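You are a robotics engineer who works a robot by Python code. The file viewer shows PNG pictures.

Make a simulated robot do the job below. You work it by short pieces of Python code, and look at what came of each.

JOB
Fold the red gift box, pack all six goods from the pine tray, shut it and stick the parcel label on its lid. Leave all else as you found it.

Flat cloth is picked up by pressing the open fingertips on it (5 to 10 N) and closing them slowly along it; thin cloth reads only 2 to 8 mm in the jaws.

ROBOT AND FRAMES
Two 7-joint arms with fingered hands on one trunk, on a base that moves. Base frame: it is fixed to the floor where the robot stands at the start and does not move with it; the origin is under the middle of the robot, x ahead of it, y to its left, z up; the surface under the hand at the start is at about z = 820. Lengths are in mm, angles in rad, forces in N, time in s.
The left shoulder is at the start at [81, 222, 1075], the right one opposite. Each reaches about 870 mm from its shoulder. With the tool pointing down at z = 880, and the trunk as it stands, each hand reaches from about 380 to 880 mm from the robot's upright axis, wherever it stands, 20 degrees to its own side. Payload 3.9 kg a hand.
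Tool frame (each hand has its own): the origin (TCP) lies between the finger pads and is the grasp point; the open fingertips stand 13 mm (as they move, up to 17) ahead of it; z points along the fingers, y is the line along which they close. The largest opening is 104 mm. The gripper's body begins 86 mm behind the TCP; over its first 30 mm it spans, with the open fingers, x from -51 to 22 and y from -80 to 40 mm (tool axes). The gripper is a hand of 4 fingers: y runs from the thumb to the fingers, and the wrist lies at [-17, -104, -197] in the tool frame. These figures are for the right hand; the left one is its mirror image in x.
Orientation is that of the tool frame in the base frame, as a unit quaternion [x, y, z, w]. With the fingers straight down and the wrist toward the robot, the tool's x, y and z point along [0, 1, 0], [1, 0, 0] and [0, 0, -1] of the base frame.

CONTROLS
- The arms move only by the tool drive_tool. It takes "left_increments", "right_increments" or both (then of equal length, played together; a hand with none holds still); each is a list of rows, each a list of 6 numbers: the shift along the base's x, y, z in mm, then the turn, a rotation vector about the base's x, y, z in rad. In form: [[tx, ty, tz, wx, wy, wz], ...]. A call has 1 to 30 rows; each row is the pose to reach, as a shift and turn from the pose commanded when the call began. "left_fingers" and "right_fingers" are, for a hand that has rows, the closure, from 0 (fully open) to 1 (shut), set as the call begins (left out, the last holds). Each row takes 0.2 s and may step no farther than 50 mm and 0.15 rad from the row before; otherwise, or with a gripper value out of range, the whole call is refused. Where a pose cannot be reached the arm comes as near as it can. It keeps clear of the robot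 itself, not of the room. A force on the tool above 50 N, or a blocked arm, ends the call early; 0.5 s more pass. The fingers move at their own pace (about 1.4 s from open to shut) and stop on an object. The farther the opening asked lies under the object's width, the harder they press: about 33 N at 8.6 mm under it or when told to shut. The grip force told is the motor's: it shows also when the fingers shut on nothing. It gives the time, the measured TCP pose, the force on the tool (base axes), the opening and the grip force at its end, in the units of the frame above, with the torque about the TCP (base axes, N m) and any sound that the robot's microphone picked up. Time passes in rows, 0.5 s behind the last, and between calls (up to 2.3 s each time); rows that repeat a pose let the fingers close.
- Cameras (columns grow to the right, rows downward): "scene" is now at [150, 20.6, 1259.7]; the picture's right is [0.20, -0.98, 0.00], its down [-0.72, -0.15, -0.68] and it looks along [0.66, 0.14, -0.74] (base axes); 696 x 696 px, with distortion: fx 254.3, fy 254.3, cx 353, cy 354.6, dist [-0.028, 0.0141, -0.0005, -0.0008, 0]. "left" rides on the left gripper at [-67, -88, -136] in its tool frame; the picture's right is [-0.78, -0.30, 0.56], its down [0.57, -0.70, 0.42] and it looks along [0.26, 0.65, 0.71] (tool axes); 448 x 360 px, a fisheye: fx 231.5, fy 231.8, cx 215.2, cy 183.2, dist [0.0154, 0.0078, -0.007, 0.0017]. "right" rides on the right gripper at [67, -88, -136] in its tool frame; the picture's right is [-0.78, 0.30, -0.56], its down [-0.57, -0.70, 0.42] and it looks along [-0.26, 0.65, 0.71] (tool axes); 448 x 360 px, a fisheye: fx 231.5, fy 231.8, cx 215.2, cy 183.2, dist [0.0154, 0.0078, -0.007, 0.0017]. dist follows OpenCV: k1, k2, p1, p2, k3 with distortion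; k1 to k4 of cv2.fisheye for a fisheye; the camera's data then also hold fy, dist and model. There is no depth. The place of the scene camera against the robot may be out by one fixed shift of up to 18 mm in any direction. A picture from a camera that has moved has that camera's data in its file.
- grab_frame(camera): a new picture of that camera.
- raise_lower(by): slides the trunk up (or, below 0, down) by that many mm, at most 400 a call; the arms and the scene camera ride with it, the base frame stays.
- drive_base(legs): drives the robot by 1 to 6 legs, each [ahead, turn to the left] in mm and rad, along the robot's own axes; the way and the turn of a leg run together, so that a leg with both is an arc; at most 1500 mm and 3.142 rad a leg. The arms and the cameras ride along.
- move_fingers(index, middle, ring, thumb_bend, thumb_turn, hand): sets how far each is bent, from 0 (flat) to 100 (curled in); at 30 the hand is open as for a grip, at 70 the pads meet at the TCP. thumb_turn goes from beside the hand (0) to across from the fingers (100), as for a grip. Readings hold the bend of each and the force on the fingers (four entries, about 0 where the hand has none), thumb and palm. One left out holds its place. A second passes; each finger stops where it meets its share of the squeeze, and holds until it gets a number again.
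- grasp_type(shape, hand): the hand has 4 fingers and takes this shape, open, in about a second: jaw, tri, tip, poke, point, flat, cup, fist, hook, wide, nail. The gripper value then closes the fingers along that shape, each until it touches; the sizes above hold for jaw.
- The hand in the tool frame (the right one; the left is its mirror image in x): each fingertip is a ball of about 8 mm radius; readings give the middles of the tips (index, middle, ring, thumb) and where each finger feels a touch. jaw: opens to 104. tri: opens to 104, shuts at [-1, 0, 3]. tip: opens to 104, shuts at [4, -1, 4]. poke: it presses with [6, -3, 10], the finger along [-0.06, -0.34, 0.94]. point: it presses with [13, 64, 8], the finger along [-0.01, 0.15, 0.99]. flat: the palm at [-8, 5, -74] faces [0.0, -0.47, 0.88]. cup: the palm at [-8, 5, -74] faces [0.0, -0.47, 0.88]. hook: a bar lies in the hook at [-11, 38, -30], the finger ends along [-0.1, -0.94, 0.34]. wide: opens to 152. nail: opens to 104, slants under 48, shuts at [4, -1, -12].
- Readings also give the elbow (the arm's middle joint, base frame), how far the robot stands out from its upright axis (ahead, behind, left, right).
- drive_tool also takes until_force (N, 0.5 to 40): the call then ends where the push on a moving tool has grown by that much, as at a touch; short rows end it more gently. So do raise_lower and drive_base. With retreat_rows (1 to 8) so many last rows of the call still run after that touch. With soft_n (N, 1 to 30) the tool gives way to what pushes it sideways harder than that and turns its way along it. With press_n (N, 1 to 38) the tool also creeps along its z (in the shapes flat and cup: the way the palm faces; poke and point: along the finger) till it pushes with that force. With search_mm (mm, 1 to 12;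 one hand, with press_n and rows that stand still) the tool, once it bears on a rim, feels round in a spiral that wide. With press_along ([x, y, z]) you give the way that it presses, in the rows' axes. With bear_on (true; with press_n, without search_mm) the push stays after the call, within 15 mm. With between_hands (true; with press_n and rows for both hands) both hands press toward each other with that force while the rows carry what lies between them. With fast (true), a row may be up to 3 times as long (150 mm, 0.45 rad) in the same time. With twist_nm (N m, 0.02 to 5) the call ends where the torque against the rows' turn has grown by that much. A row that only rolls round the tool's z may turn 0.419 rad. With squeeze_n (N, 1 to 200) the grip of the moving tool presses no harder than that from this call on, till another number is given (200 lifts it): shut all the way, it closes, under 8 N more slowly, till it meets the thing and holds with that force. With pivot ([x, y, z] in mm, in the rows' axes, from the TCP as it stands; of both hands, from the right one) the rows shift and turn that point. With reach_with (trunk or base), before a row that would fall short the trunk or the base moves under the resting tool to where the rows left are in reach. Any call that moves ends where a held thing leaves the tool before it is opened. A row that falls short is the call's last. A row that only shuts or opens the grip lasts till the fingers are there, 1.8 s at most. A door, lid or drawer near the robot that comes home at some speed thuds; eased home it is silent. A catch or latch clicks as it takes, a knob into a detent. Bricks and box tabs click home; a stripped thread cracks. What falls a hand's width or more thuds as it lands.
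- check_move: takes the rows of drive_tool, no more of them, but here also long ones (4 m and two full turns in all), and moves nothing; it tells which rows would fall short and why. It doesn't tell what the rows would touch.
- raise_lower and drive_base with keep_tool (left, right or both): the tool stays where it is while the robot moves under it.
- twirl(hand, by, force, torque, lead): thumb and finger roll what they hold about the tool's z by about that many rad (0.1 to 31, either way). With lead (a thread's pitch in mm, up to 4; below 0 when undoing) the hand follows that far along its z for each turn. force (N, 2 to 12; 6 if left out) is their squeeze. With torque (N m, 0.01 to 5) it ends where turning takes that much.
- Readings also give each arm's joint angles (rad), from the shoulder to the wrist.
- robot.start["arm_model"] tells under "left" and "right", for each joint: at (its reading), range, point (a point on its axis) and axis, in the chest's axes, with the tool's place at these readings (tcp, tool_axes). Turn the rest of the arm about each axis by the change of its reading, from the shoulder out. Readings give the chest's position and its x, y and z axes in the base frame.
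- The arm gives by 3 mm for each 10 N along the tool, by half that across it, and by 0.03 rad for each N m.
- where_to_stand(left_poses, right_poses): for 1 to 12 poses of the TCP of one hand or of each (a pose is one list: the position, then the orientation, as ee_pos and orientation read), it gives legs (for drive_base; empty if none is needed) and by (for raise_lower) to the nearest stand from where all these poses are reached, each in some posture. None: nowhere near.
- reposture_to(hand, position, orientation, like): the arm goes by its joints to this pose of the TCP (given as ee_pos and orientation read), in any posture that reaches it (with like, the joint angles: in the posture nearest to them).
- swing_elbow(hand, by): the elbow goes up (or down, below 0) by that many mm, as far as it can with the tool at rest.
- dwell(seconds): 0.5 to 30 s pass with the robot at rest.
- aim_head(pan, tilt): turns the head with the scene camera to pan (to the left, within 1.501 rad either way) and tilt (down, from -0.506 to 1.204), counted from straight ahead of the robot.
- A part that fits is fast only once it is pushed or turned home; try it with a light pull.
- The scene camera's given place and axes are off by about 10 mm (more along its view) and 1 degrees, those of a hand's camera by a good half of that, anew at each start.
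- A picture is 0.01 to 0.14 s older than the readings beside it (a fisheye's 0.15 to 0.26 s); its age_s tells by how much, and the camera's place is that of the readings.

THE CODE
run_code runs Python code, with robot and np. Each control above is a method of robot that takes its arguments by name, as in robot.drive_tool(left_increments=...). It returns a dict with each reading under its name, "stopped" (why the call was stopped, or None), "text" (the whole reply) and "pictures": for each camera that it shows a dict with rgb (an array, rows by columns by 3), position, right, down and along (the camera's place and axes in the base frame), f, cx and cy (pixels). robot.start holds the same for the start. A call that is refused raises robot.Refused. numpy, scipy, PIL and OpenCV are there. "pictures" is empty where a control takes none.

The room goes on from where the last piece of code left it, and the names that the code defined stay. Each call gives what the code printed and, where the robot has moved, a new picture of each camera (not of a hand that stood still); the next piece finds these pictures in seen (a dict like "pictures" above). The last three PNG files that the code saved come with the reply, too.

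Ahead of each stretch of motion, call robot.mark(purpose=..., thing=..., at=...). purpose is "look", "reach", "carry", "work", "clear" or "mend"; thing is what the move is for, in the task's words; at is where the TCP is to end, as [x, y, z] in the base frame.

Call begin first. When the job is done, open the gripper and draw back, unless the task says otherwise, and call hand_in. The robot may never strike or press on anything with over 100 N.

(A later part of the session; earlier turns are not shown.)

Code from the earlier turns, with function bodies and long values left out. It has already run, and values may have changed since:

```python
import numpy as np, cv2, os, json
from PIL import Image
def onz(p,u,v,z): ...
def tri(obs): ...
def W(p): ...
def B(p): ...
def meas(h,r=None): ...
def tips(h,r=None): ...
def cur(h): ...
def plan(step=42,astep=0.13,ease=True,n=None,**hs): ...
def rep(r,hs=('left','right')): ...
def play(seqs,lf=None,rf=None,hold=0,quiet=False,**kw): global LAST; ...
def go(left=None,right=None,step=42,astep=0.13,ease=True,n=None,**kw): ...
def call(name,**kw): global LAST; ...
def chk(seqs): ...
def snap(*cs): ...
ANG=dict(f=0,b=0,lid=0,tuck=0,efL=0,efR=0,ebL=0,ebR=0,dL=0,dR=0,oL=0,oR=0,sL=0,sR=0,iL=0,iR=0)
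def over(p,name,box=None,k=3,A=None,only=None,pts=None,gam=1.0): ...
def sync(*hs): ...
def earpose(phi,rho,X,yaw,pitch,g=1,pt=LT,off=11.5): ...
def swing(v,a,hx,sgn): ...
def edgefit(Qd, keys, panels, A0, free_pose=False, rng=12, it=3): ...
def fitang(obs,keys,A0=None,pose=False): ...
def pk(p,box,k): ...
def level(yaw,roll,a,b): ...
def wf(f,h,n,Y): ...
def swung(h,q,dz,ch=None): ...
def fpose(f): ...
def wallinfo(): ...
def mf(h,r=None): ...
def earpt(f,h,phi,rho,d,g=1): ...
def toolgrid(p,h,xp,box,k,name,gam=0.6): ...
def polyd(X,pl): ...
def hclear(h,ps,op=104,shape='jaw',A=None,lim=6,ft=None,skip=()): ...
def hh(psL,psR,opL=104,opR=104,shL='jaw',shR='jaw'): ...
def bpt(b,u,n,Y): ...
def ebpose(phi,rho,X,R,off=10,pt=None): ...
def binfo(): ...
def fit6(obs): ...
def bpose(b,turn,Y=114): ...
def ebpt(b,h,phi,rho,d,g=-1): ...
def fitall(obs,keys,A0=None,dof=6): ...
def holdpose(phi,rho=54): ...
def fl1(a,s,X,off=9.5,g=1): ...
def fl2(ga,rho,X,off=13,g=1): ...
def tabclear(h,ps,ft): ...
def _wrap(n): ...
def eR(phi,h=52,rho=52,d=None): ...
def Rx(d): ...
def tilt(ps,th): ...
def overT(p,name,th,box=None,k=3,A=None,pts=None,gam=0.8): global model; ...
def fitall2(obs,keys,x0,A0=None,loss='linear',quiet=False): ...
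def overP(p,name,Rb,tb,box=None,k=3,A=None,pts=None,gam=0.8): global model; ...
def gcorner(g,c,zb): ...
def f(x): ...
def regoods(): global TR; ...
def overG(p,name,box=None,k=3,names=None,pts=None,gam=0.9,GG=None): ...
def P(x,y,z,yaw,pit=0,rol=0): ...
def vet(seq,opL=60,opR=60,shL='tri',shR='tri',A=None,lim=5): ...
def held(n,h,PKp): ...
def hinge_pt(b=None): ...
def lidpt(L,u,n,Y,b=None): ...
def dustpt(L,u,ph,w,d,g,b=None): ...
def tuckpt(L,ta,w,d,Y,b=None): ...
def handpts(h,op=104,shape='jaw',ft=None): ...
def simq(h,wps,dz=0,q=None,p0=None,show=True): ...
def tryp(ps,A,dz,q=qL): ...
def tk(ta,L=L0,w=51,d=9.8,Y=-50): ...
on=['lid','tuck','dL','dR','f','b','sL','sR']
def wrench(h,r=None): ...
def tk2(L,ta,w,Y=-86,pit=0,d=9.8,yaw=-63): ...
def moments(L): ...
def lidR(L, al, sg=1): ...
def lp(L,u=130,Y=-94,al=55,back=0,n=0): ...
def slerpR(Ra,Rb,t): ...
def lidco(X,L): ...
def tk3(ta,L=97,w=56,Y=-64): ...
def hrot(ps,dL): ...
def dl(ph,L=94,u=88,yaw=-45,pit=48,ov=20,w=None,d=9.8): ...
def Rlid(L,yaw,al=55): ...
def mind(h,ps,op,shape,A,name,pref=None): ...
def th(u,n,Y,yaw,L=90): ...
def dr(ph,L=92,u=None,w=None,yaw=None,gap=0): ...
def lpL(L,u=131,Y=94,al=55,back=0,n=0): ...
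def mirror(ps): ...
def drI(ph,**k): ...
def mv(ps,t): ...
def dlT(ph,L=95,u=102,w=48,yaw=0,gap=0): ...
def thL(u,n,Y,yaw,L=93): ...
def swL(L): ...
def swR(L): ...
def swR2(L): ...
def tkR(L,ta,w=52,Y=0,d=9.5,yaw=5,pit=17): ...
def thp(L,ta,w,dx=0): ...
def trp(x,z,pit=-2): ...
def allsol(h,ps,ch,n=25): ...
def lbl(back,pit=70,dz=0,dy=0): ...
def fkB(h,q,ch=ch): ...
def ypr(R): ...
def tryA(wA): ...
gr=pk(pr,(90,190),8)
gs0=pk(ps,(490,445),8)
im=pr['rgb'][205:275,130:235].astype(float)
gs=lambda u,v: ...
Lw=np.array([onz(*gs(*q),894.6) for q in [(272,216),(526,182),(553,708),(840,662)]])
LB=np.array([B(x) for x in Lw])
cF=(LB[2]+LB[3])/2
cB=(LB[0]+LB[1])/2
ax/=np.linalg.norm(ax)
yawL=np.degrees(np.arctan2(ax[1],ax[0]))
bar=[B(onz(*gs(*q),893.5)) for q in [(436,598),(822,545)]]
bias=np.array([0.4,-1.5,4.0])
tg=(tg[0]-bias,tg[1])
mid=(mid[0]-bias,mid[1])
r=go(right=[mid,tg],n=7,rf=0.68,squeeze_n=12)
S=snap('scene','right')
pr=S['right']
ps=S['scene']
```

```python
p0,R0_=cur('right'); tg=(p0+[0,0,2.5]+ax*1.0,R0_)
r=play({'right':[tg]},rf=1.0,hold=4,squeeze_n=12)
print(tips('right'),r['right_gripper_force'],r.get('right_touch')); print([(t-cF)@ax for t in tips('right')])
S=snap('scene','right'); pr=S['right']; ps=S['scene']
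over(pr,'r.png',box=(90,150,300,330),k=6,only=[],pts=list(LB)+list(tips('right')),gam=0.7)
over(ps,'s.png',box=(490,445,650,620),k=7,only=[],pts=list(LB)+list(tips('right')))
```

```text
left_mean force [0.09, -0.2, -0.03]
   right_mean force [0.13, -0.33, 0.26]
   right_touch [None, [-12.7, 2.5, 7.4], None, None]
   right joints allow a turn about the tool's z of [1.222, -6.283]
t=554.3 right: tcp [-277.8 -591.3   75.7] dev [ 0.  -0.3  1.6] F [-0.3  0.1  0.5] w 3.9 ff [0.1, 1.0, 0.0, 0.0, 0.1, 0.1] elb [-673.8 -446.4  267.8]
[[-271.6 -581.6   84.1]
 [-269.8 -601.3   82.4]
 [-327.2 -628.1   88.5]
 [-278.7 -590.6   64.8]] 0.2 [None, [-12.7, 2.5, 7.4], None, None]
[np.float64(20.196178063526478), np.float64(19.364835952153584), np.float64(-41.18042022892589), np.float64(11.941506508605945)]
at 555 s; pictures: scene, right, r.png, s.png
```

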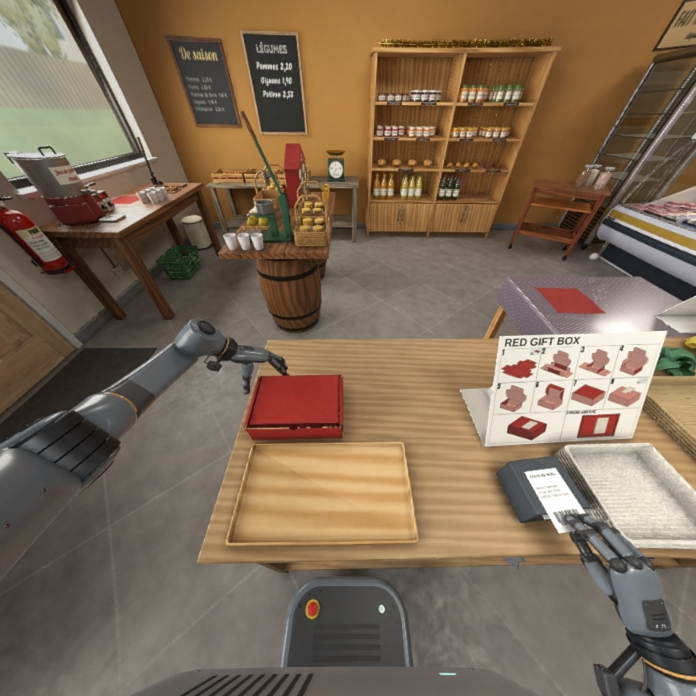

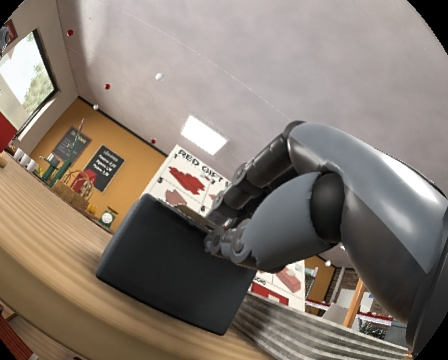

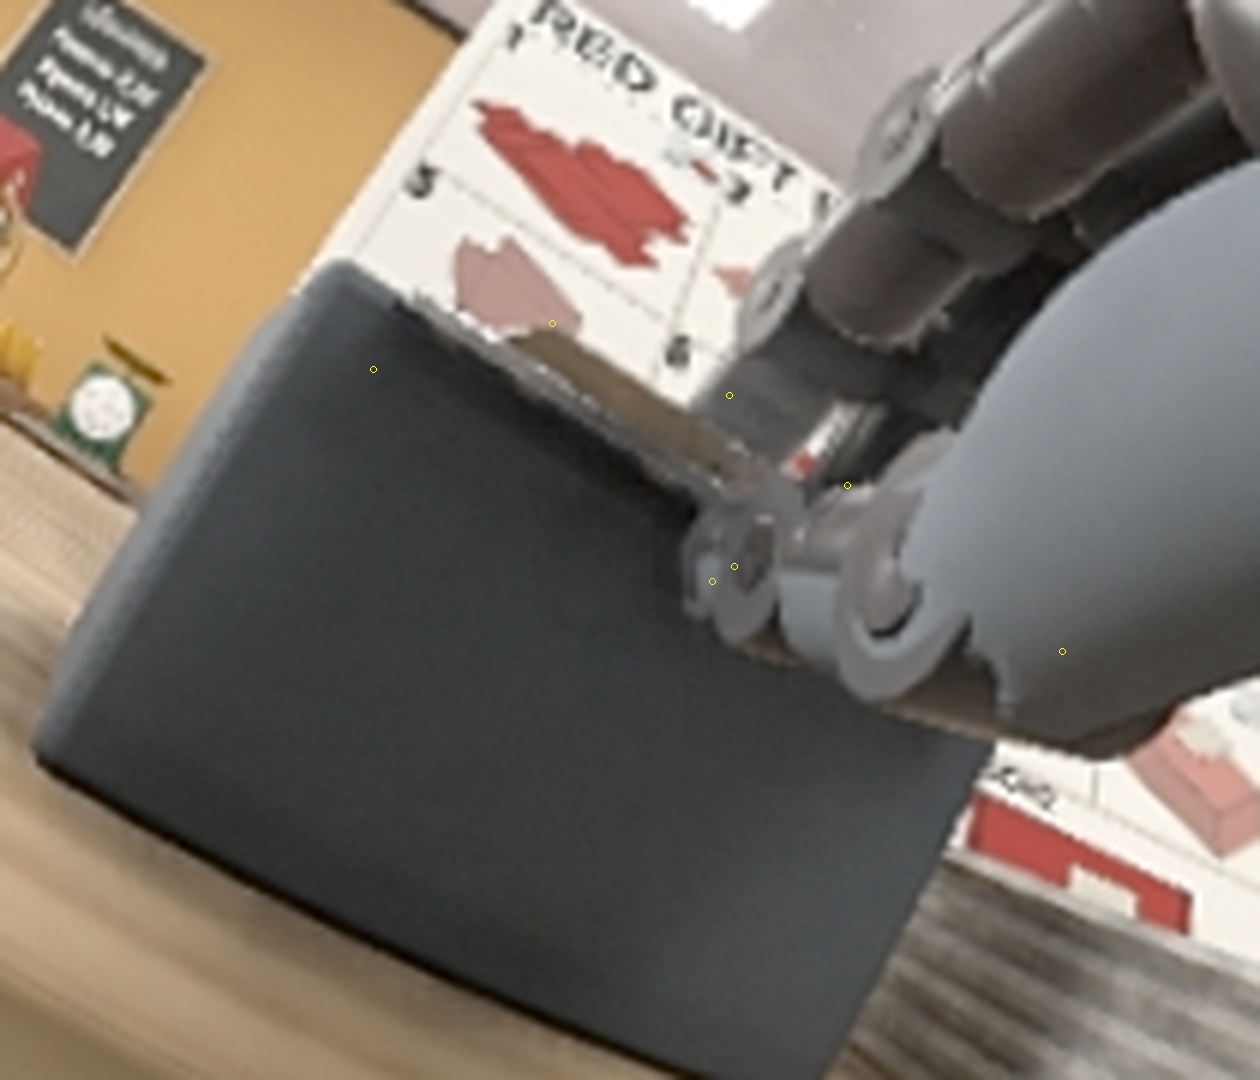

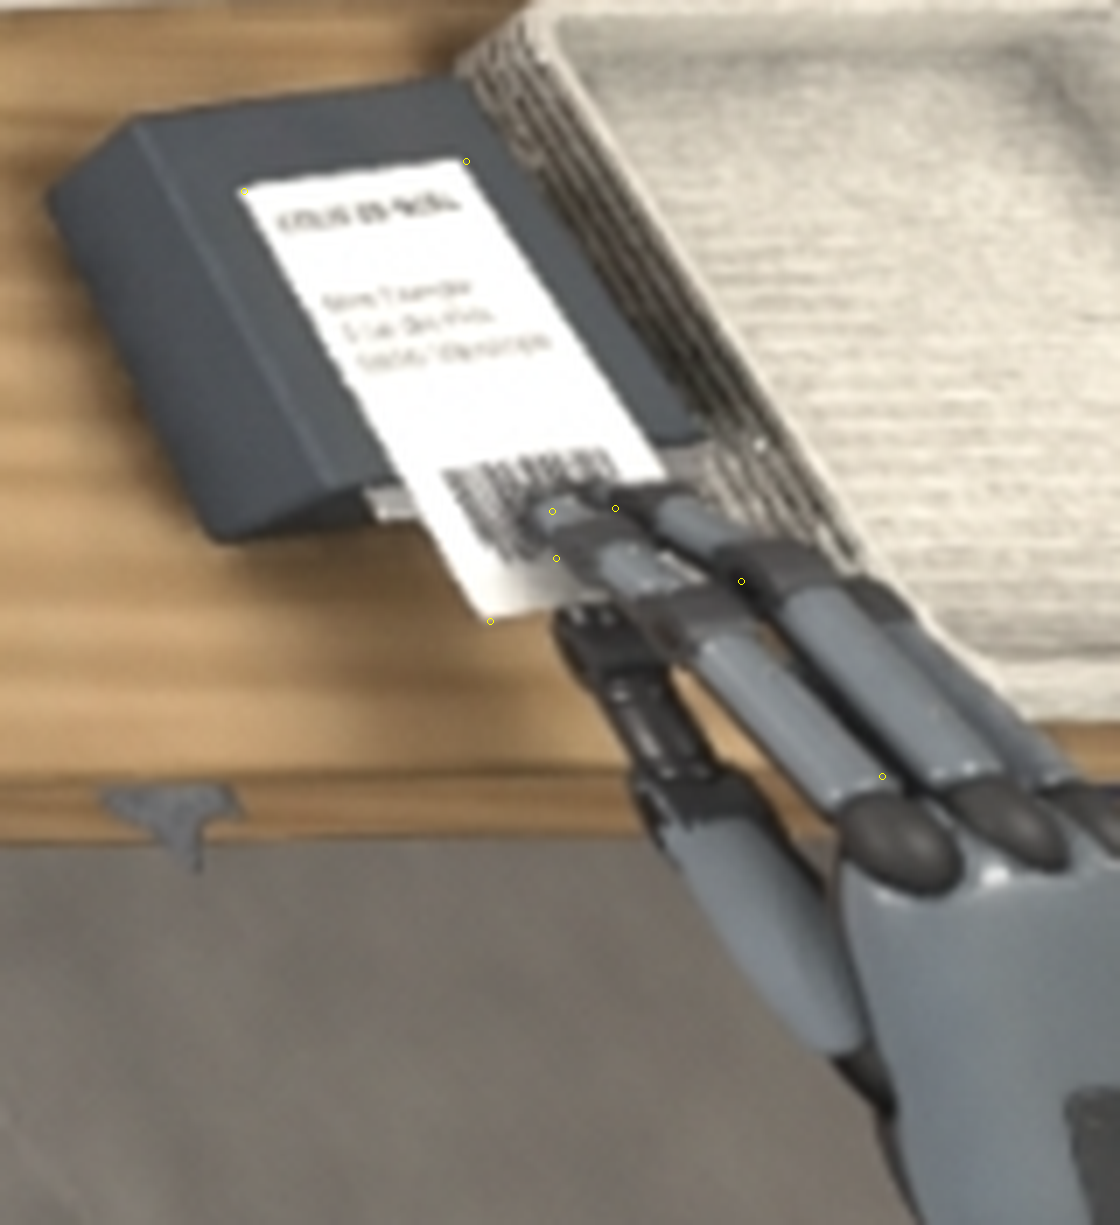

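```python
r=robot.grab_frame(camera='right'); print(r['text'])
```

```text
taken
at 557 s; pictures: none, as the robot has not moved
```

```python
r=call('dwell',seconds=0.5); rep(r,['right']); print(tips('right'),r['right_gripper_force'],r['right_bend'])
```

```text
left_mean force [0.01, 0.05, 0.17]
   right_mean force [1.1, -0.77, 2.36]
   right_touch [[7.0, 0.8, 4.7], [-10.8, 1.0, 5.7], None, [-0.3, -1.5, -0.6]]
t=559.4 right: tcp [-276.8 -591.1   76.8] dev [ 1.  -0.2  2.7] F [ 0.5 -1.   2.5] w 0.3 ff [5.3, 5.8, 0.1, 0.1, 8.0, 0.1] elb [-673.8 -446.4  267.8]
[[-272.5 -583.5   80.9]
 [-269.1 -601.    80.6]
 [-333.5 -629.7   93.9]
 [-277.3 -590.8   69.9]] 12.2 [70.0, 70.0, 100.0, 71.0, 100.0]
at 560 s; pictures: scene
```

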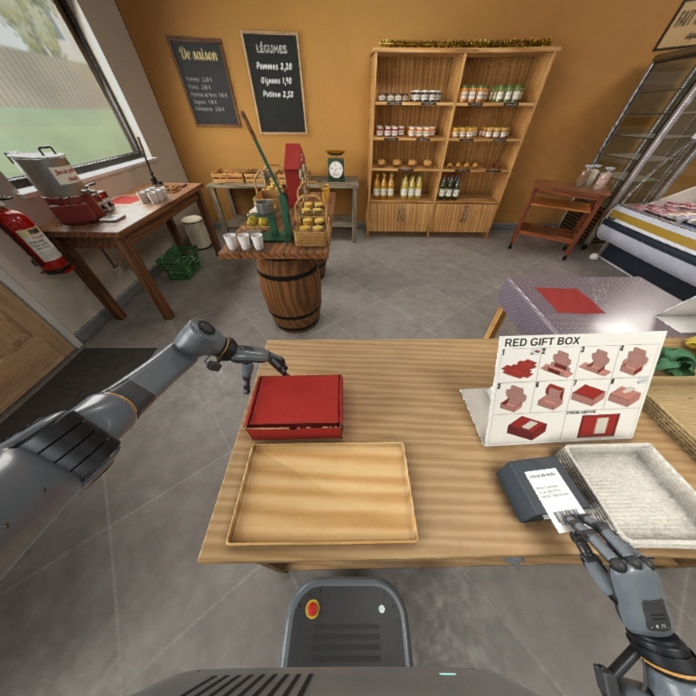

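```python
p0,R0_=cur('right')
robot.mark(purpose='carry',thing='parcel label',at=W(np.array([-45,-19,115.])).tolist())
r=go(right=[(p0-ax*8+[0,0,5],R0_),(p0-ax*26+[0,0,22],R0_)],n=7,until_force=8)
print(tips('right'),r['right_gripper_force'])
S=snap('scene','right'); pr=S['right']; ps=S['scene']
over(pr,'r.png',box=(90,150,300,330),k=6,only=[],pts=list(LB),gam=0.7)
over(ps,'s.png',box=(490,445,650,620),k=7,only=[],pts=list(LB))
```

```text
STOPPED: stopped in row 3 (right hand): the force on the tool changed by as much as was asked; the commanded pose now lies on the row's line, as far along as the tool got
   right_touch [[7.3, 1.1, 3.6], [-12.4, 1.3, 4.7], None, [-0.4, -1.0, 1.2]]
   right joints allow a turn about the tool's z of [1.396, -6.283]
   stopped in row 3 (right hand) the force on the tool changed by as much as was asked; the commanded pose now lies on the row's line, as far along as the tool got
t=561.1 right: tcp [-280.3 -591.1   79.7] dev [0. 0. 0.] F [0.7 0.5 0.5] w 0.4 ff [5.4, 5.6, 0.0, 0.0, 9.3, 0.0] elb [-674.6 -441.4  269.4]
[[-276.  -583.5   83.8]
 [-272.6 -601.    83.5]
 [-337.8 -630.1   99.5]
 [-280.8 -590.8   72.8]] 11.9
at 562 s; pictures: scene, right, r.png, s.png
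```

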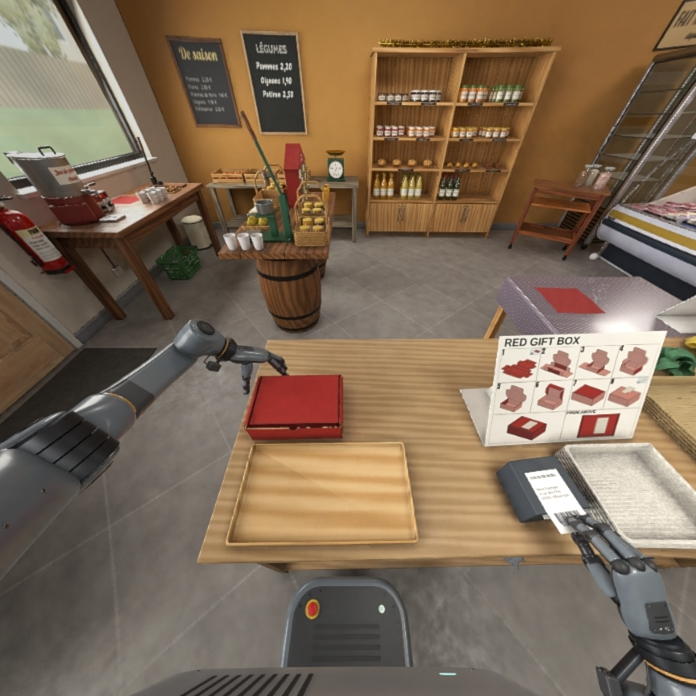

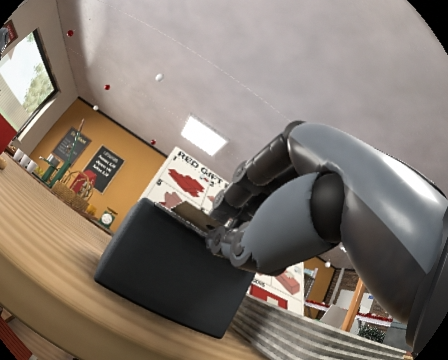

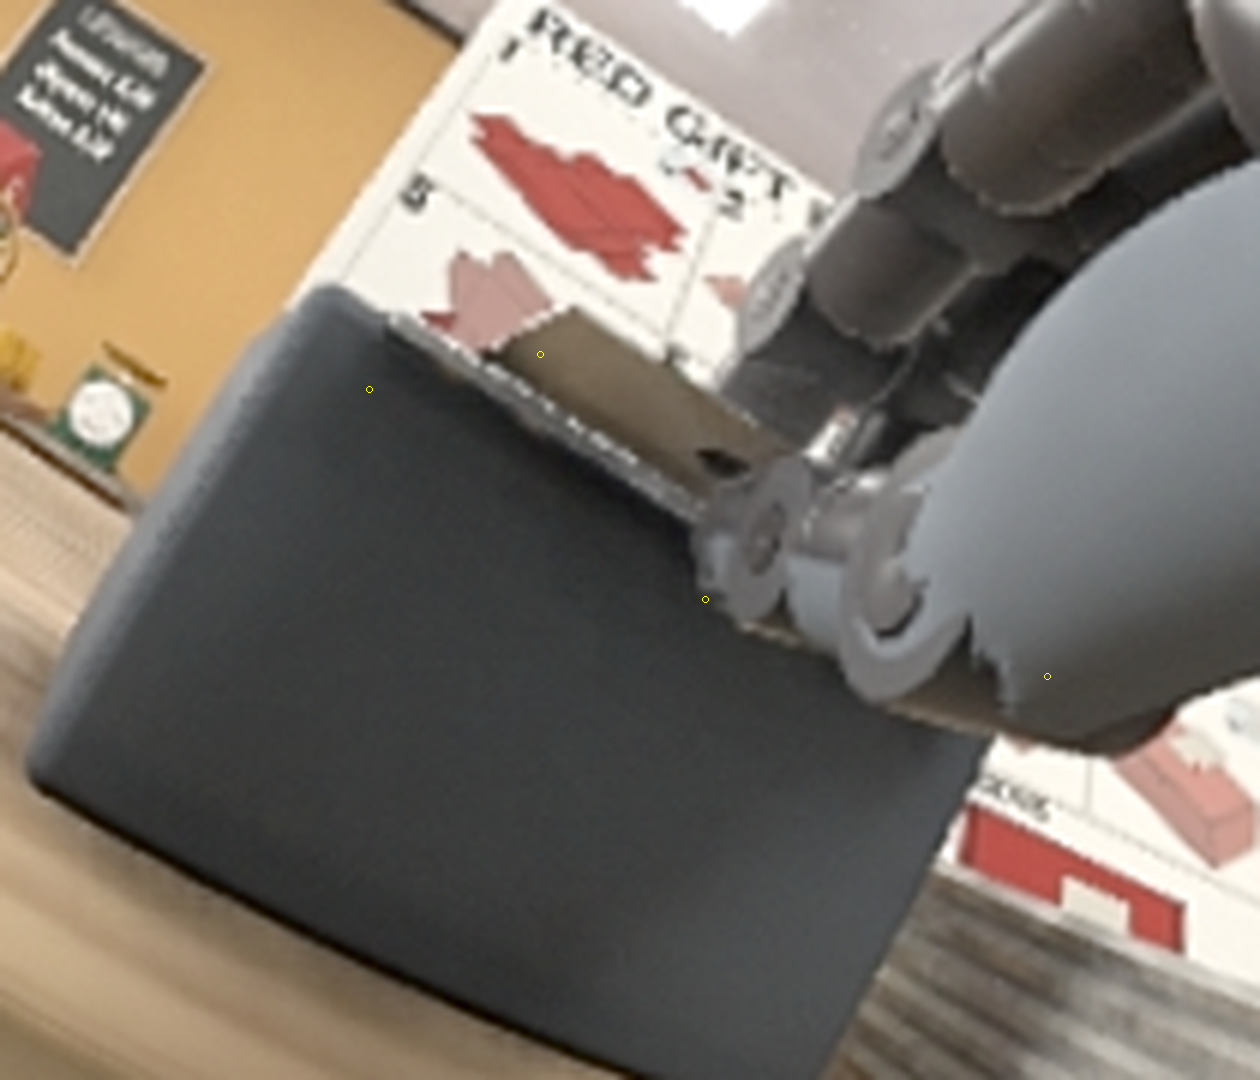

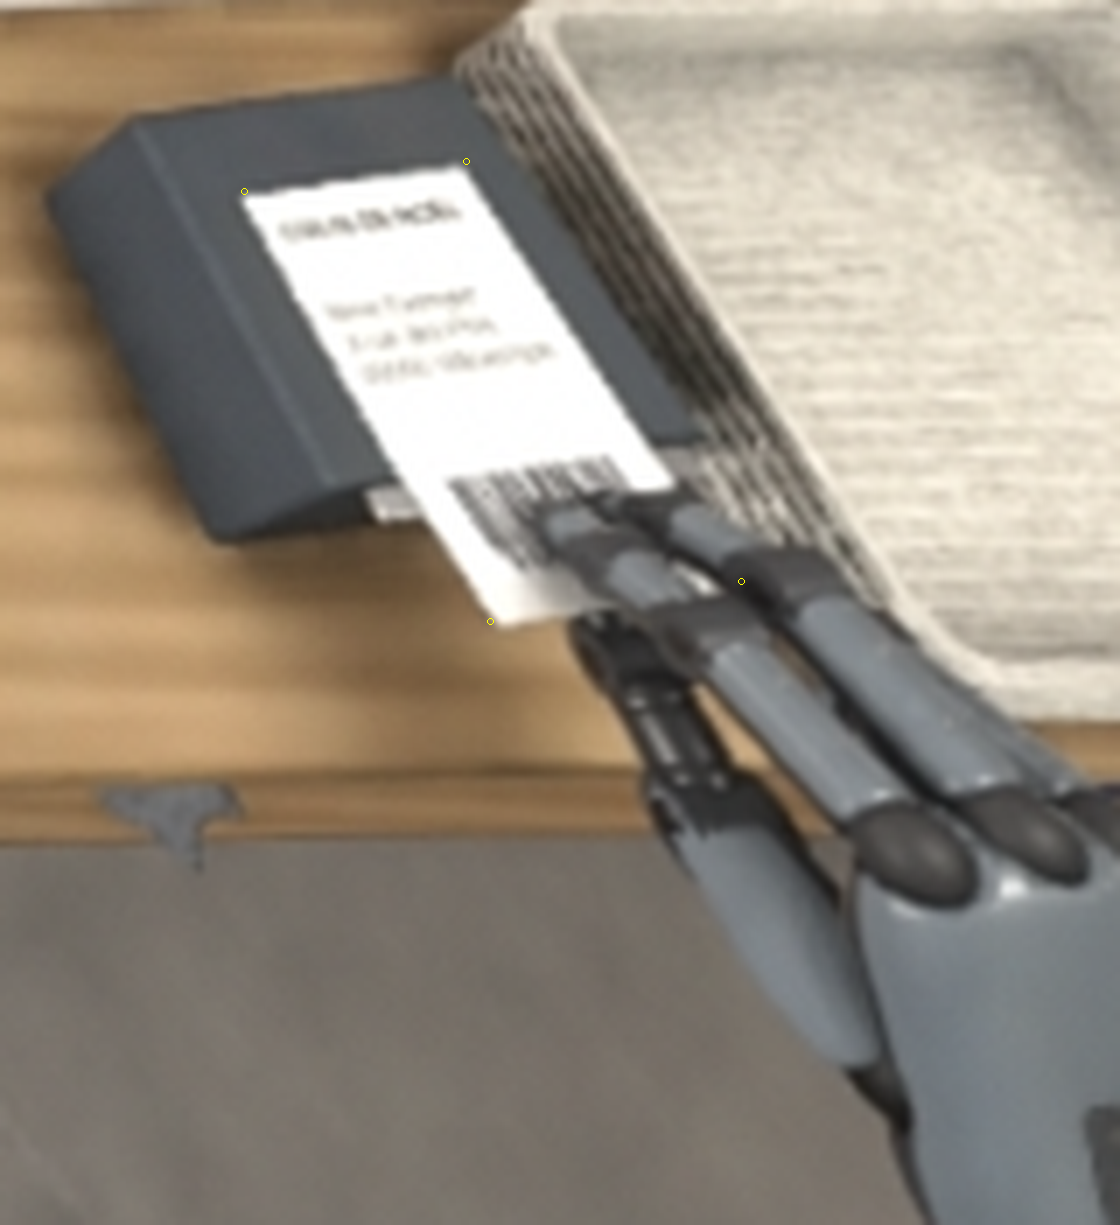

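```python
print(ANG); print(on)
S=snap('scene','left'); ps=S['scene']; pl=S['left']
over(ps,'s.png',box=(235,360,355,450),k=11,only=on)
over(pl,'l.png',box=(150,20,448,320),k=4,only=on)
```

```text
{'f': np.float64(85.28981375261178), 'b': np.float64(88.42934611285587), 'lid': np.float64(92.57065388714413), 'tuck': 87, 'efL': 90, 'efR': 90, 'ebL': 90, 'ebR': 90, 'dL': 88, 'dR': 88, 'oL': 90, 'oR': 90, 'sL': 85, 'sR': 85, 'iL': 95, 'iR': 95}
['lid', 'tuck', 'dL', 'dR', 'f', 'b', 'sL', 'sR']
at 564 s; pictures: s.png, l.png
```

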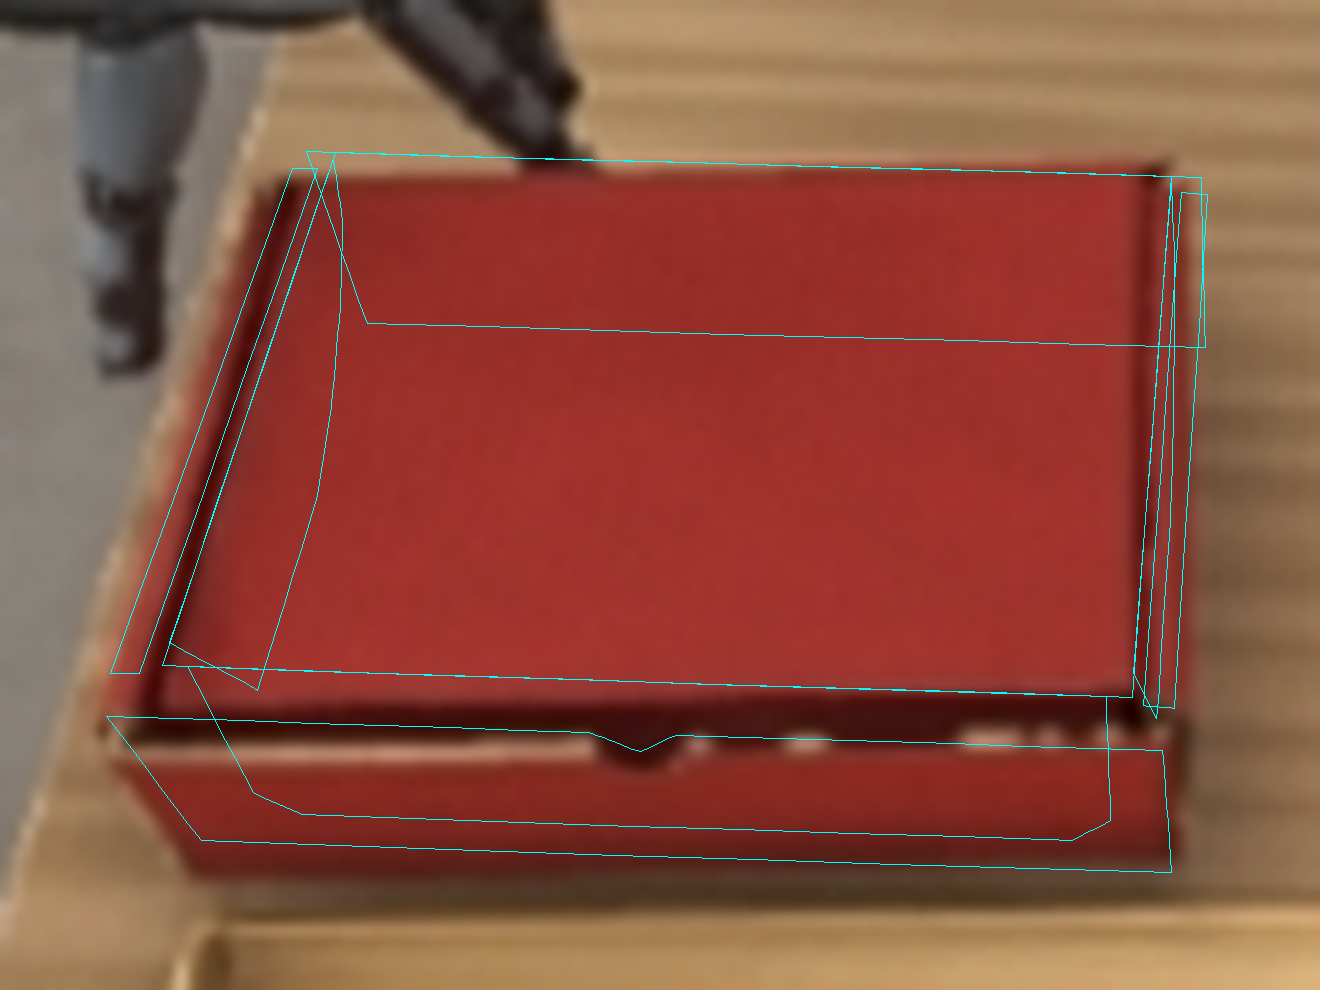

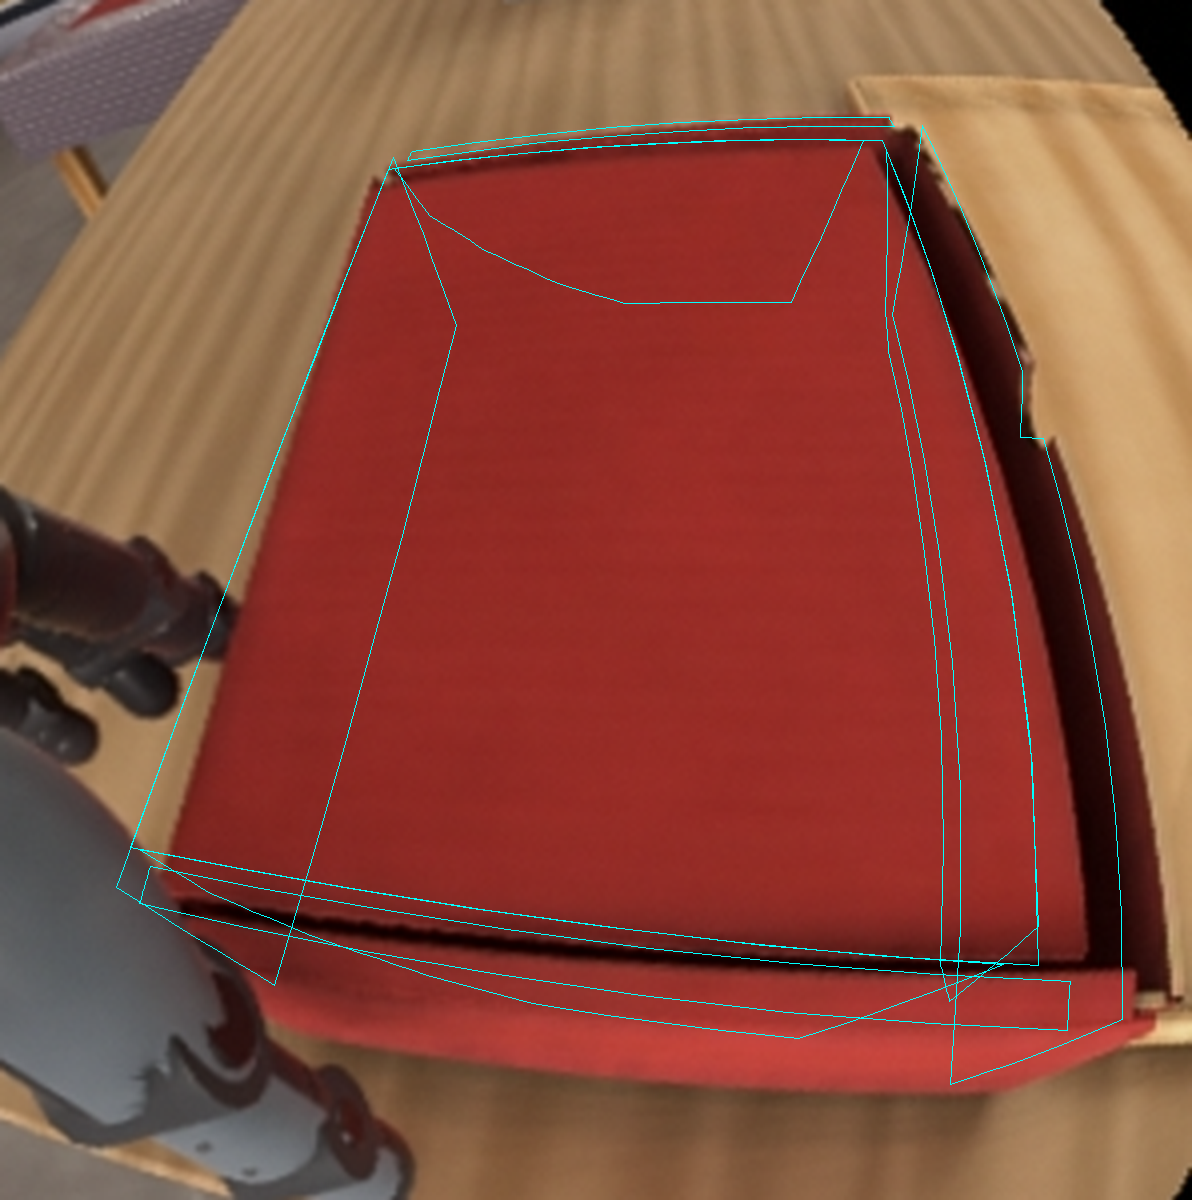

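```python
p0,R0_=cur('right')
for pit in (70,62):
    wC=[(p0-ax*20+[0,0,75],R0_),P(-290,-440,190,14,70),P(-170,-170,185,10,pit),P(-62,-25,150,2,pit),P(-45,-19,112,1.5,pit),P(-45,-19,100,1.5,pit)]
    simq('right',wC); print()
sq=plan(right=wC); chk(sq)
```

```text
right [-300. -594.  155.] err 0.0/0.0 q [-0.93, 0.25, 0.29, 1.69, -0.17, 1.16, 0.64] elb [-718. -428.  307.] {'baskets': (56, 'hand')}
right [-290. -440.  190.] err 0.0/0.0 q [-1.13, 0.03, 0.05, 2.04, -0.44, 1.07, 0.6] elb [-747. -348.  338.] {}
right [-170. -170.  185.] err 0.0/0.4 q [-1.07, -0.38, -0.63, 1.9, -0.68, 0.75, 0.04] elb [-685. -226.  321.] {}
right [-62. -25. 150.] err 0.1/0.1 q [-0.34, -0.38, -0.77, 1.44, 0.52, 0.77, -1.07] elb [-548. -246.  233.] {'goods': (20, 'wrist')}
right [-45. -19. 112.] err 0.0/0.0 q [-0.17, -0.38, -0.72, 1.23, 0.59, 0.89, -1.03] elb [-508. -248.  226.] {'goods': (-17, 'wrist'), 'table': (24, 'wrist')}
right [-45. -19. 100.] err 0.0/0.0 q [-0.14, -0.38, -0.71, 1.17, 0.6, 0.93, -1.01] elb [-500. -249.  225.] {'goods': (-29, 'wrist'), 'table': (12, 'wrist')}

right [-300. -594.  155.] err 0.0/0.0 q [-0.93, 0.25, 0.29, 1.69, -0.17, 1.16, 0.64] elb [-718. -428.  307.] {'baskets': (56, 'hand')}
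right [-290. -440.  190.] err 0.0/0.0 q [-1.13, 0.03, 0.05, 2.04, -0.44, 1.07, 0.6] elb [-747. -348.  338.] {}
right [-170. -170.  185.] err 0.0/4.2 q [-1.08, -0.3, -0.72, 2.02, -0.6, 0.5, -0.04] elb [-701. -243.  325.] {}
right [-62. -25. 150.] err 0.1/0.2 q [-0.4, -0.38, -0.79, 1.6, 0.77, 0.61, -1.33] elb [-562. -245.  237.] {'goods': (49, 'wrist')}
right [-45. -19. 112.] err 0.0/0.0 q [-0.25, -0.38, -0.73, 1.4, 0.78, 0.72, -1.24] elb [-526. -248.  228.] {'goods': (12, 'wrist'), 'table': (54, 'wrist')}
right [-45. -19. 100.] err 0.0/0.0 q [-0.22, -0.37, -0.73, 1.35, 0.79, 0.75, -1.21] elb [-520. -251.  226.] {'goods': (0, 'wrist'), 'table': (42, 'wrist')}

every row is in reach
right fingertips at the last pose, as now bent (base frame): [[847.0, 458.0, 923.0], [841.0, 440.0, 923.0], [774.0, 442.0, 946.0], [838.0, 453.0, 912.0]]
at 566 s; pictures: scene
```

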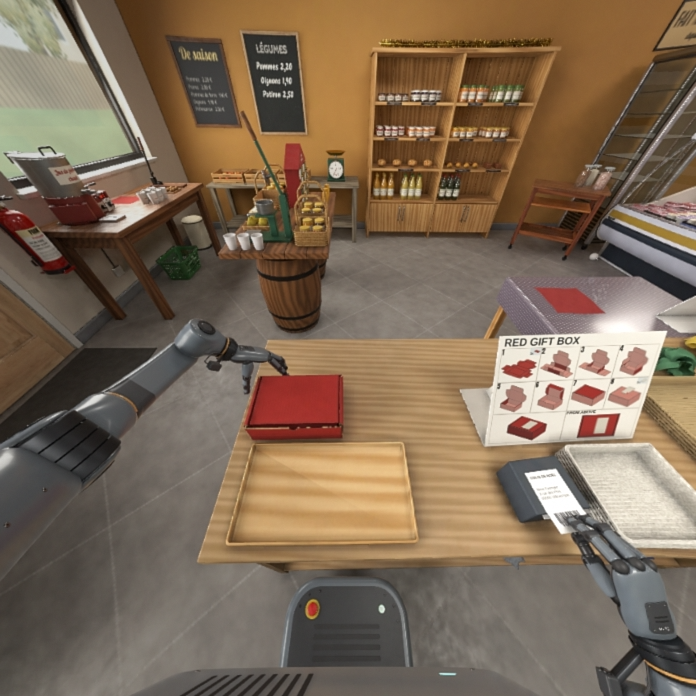

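```python
gl=pk(pl,(150,20),4); gs=pk(ps,(235,360),11)
obs=[gl(1087,958)+('lid',2),gl(872,150)+('lid',1),gl(385,182)+('lid',0),gl(168,897)+('lid',3),gl(1168,997)+('f',5),gl(918,130)+('f',1),
     gs(163,712)+('lid',2),gs(1133,692)+('lid',1),gs(1143,163)+('lid',0),gs(303,183)+('lid',3),gs(192,880)+('f',6),gs(1175,862)+('f',0)]
xfit=fitall(obs,['f','b','lid'],dof=3)
p0,R0_=cur('right')
r=go(right=[(p0-ax*10+[0,0,20],R0_),(p0-ax*18+[0,8,80],R0_)],n=6)
print(tips('right'),r['right_gripper_force'])
S=snap('scene','right'); pr=S['right']; ps=S['scene']
over(pr,'r.png',box=(60,130,300,350),k=5,only=[],gam=0.7)
over(ps,'s.png',box=(490,445,696,650),k=6,only=[])
```

```text
pose [-3.7  2.4  3.1] {'f': 85.1, 'b': 88.8, 'lid': 93.5} 
res [[0.1, 0.8], [0.8, -0.2], [-1.3, -0.4], [-0.4, -1.1], [1.7, 1.2], [-1.5, -2.1], [-0.3, 0.1], [0.6, 0.4], [0.3, 0.7], [-0.2, -0.1], [0.5, -0.1], [0.4, 0.0]]
   right_touch [[7.7, -0.2, 3.2], [-11.0, -1.0, 3.2], None, [0.0, -0.9, 1.8]]
   right joints allow a turn about the tool's z of [1.222, -3.84]
t=569.7 right: tcp [-299.2 -586.1  159.2] dev [-1.1 -0.6 -0.5] F [ 0.2  1.  -0.4] w 0.6 ff [5.3, 4.0, 0.0, 0.1, 9.5, 0.0] elb [-722.4 -427.   310.9]
[[-294.9 -578.5  163.3]
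 [-293.6 -595.7  162.8]
 [-356.6 -625.2  179.2]
 [-299.8 -585.8  152.3]] 11.9
at 570 s; pictures: scene, right, r.png, s.png
```

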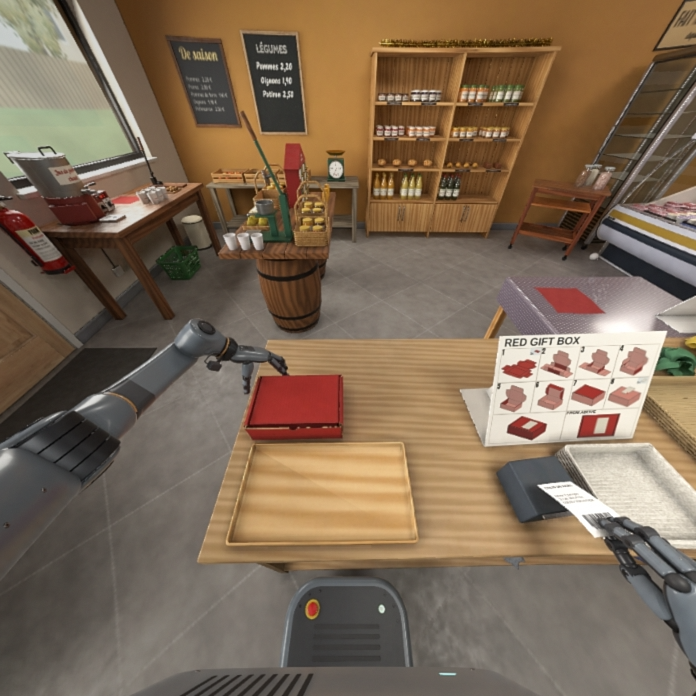

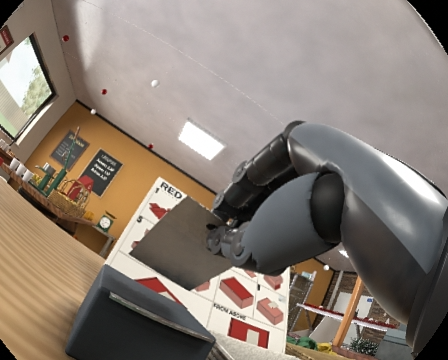

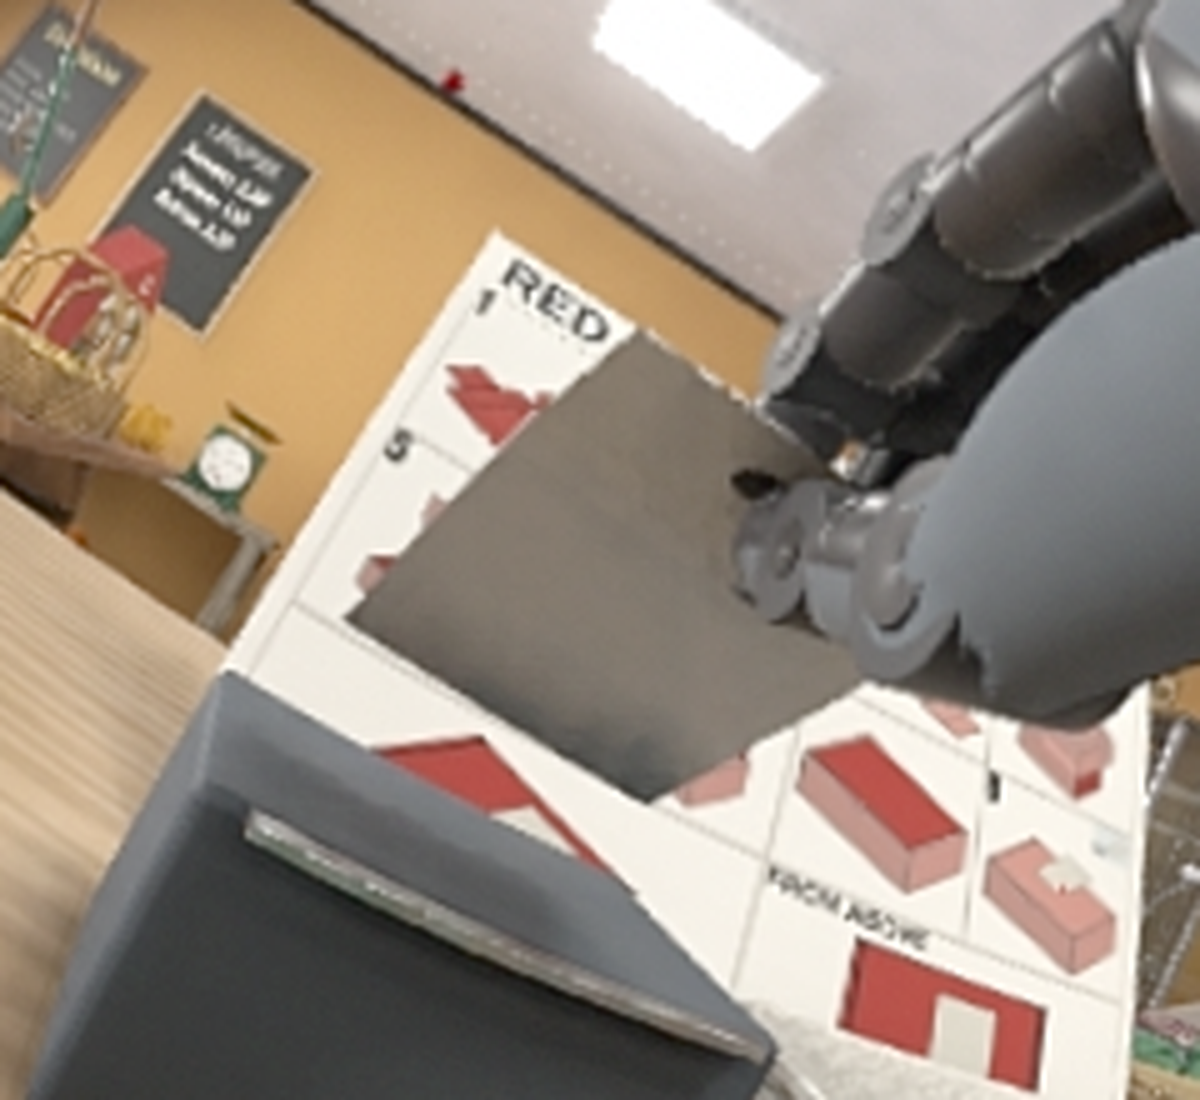

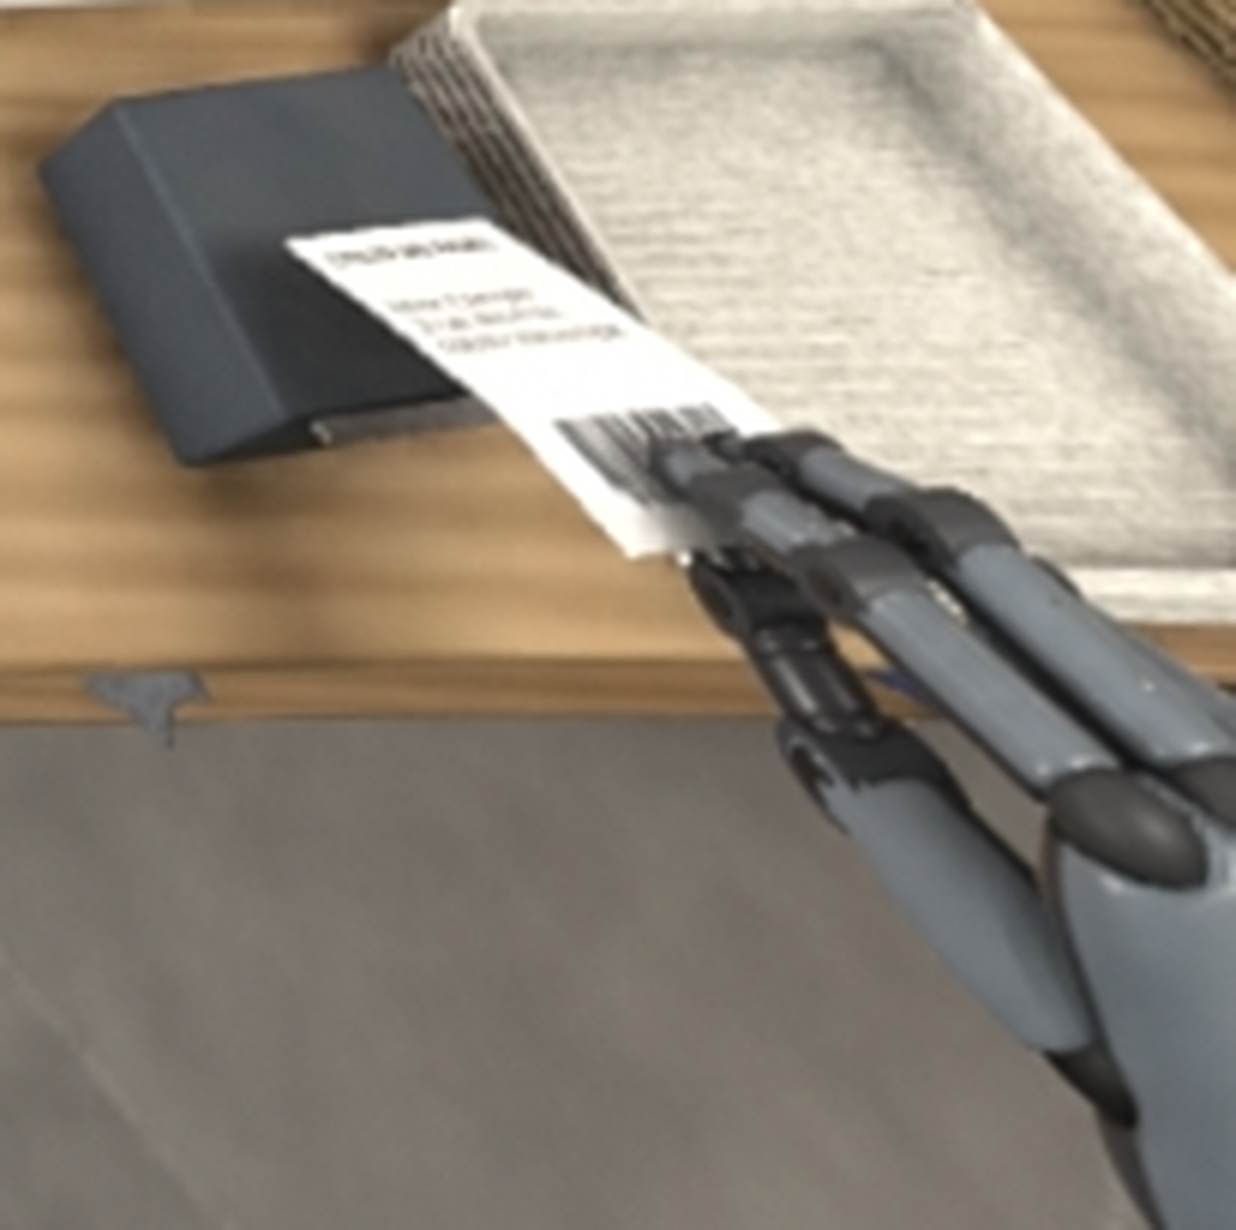

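```python
gr=pk(pr,(60,130),5); gs=pk(ps,(490,445),6)
pm,Rm=meas('right'); LTl={}
for n,a,b in (('NL',(640,328),(632,557)),('FL',(347,620),(283,240)),('FR',(648,802),(487,219))):
    X,res=tri([gr(*a),gs(b[0]+5,b[1]+2)]); LTl[n]=Rm.T@(B(X)-pm); print(n,B(X),res,'tool',LTl[n])
print(np.linalg.norm(LTl['NL']-LTl['FL']),np.linalg.norm(LTl['FR']-LTl['FL']))
d=Rm@(LTl['FL']-LTl['NL']); print('droop',np.degrees(np.arctan2(-d[2],np.hypot(*d[:2]))),'yaw',np.degrees(np.arctan2(d[1],d[0])))
d=Rm@(LTl['FL']-LTl['FR']); print('edge',d, np.degrees(np.arctan2(-d[0],d[1])))
Image.fromarray(ps['rgb'][385:445,500:650]).resize((1350,540),Image.LANCZOS).save('b.png')
Image.fromarray(pr['rgb'][260:360,160:300]).resize((1260,900),Image.LANCZOS).save('c.png')
```

```text
NL [-315.5 -550.2  163.6] [array([-0.1,  0. ]), array([ 0.1, -0. ])] tool [ 37.8   0.6 -11.9]
FL [-219.5 -535.5  105.9] [array([-0.5,  0. ]), array([ 0.3, -0.1])] tool [ 39.  -20.   99.2]
FR [-210.2 -610.2  103.7] [array([ 0.6, -0.1]), array([-0.4, -0. ])] tool [-36.3 -23.1  98.7]
112.99457088230498 75.38776532927285
droop 30.708303713598504 yaw 8.744564686008943
edge [-9.3 74.8  2.3] 7.1168226826746
at 570 s; pictures: b.png, c.png
```

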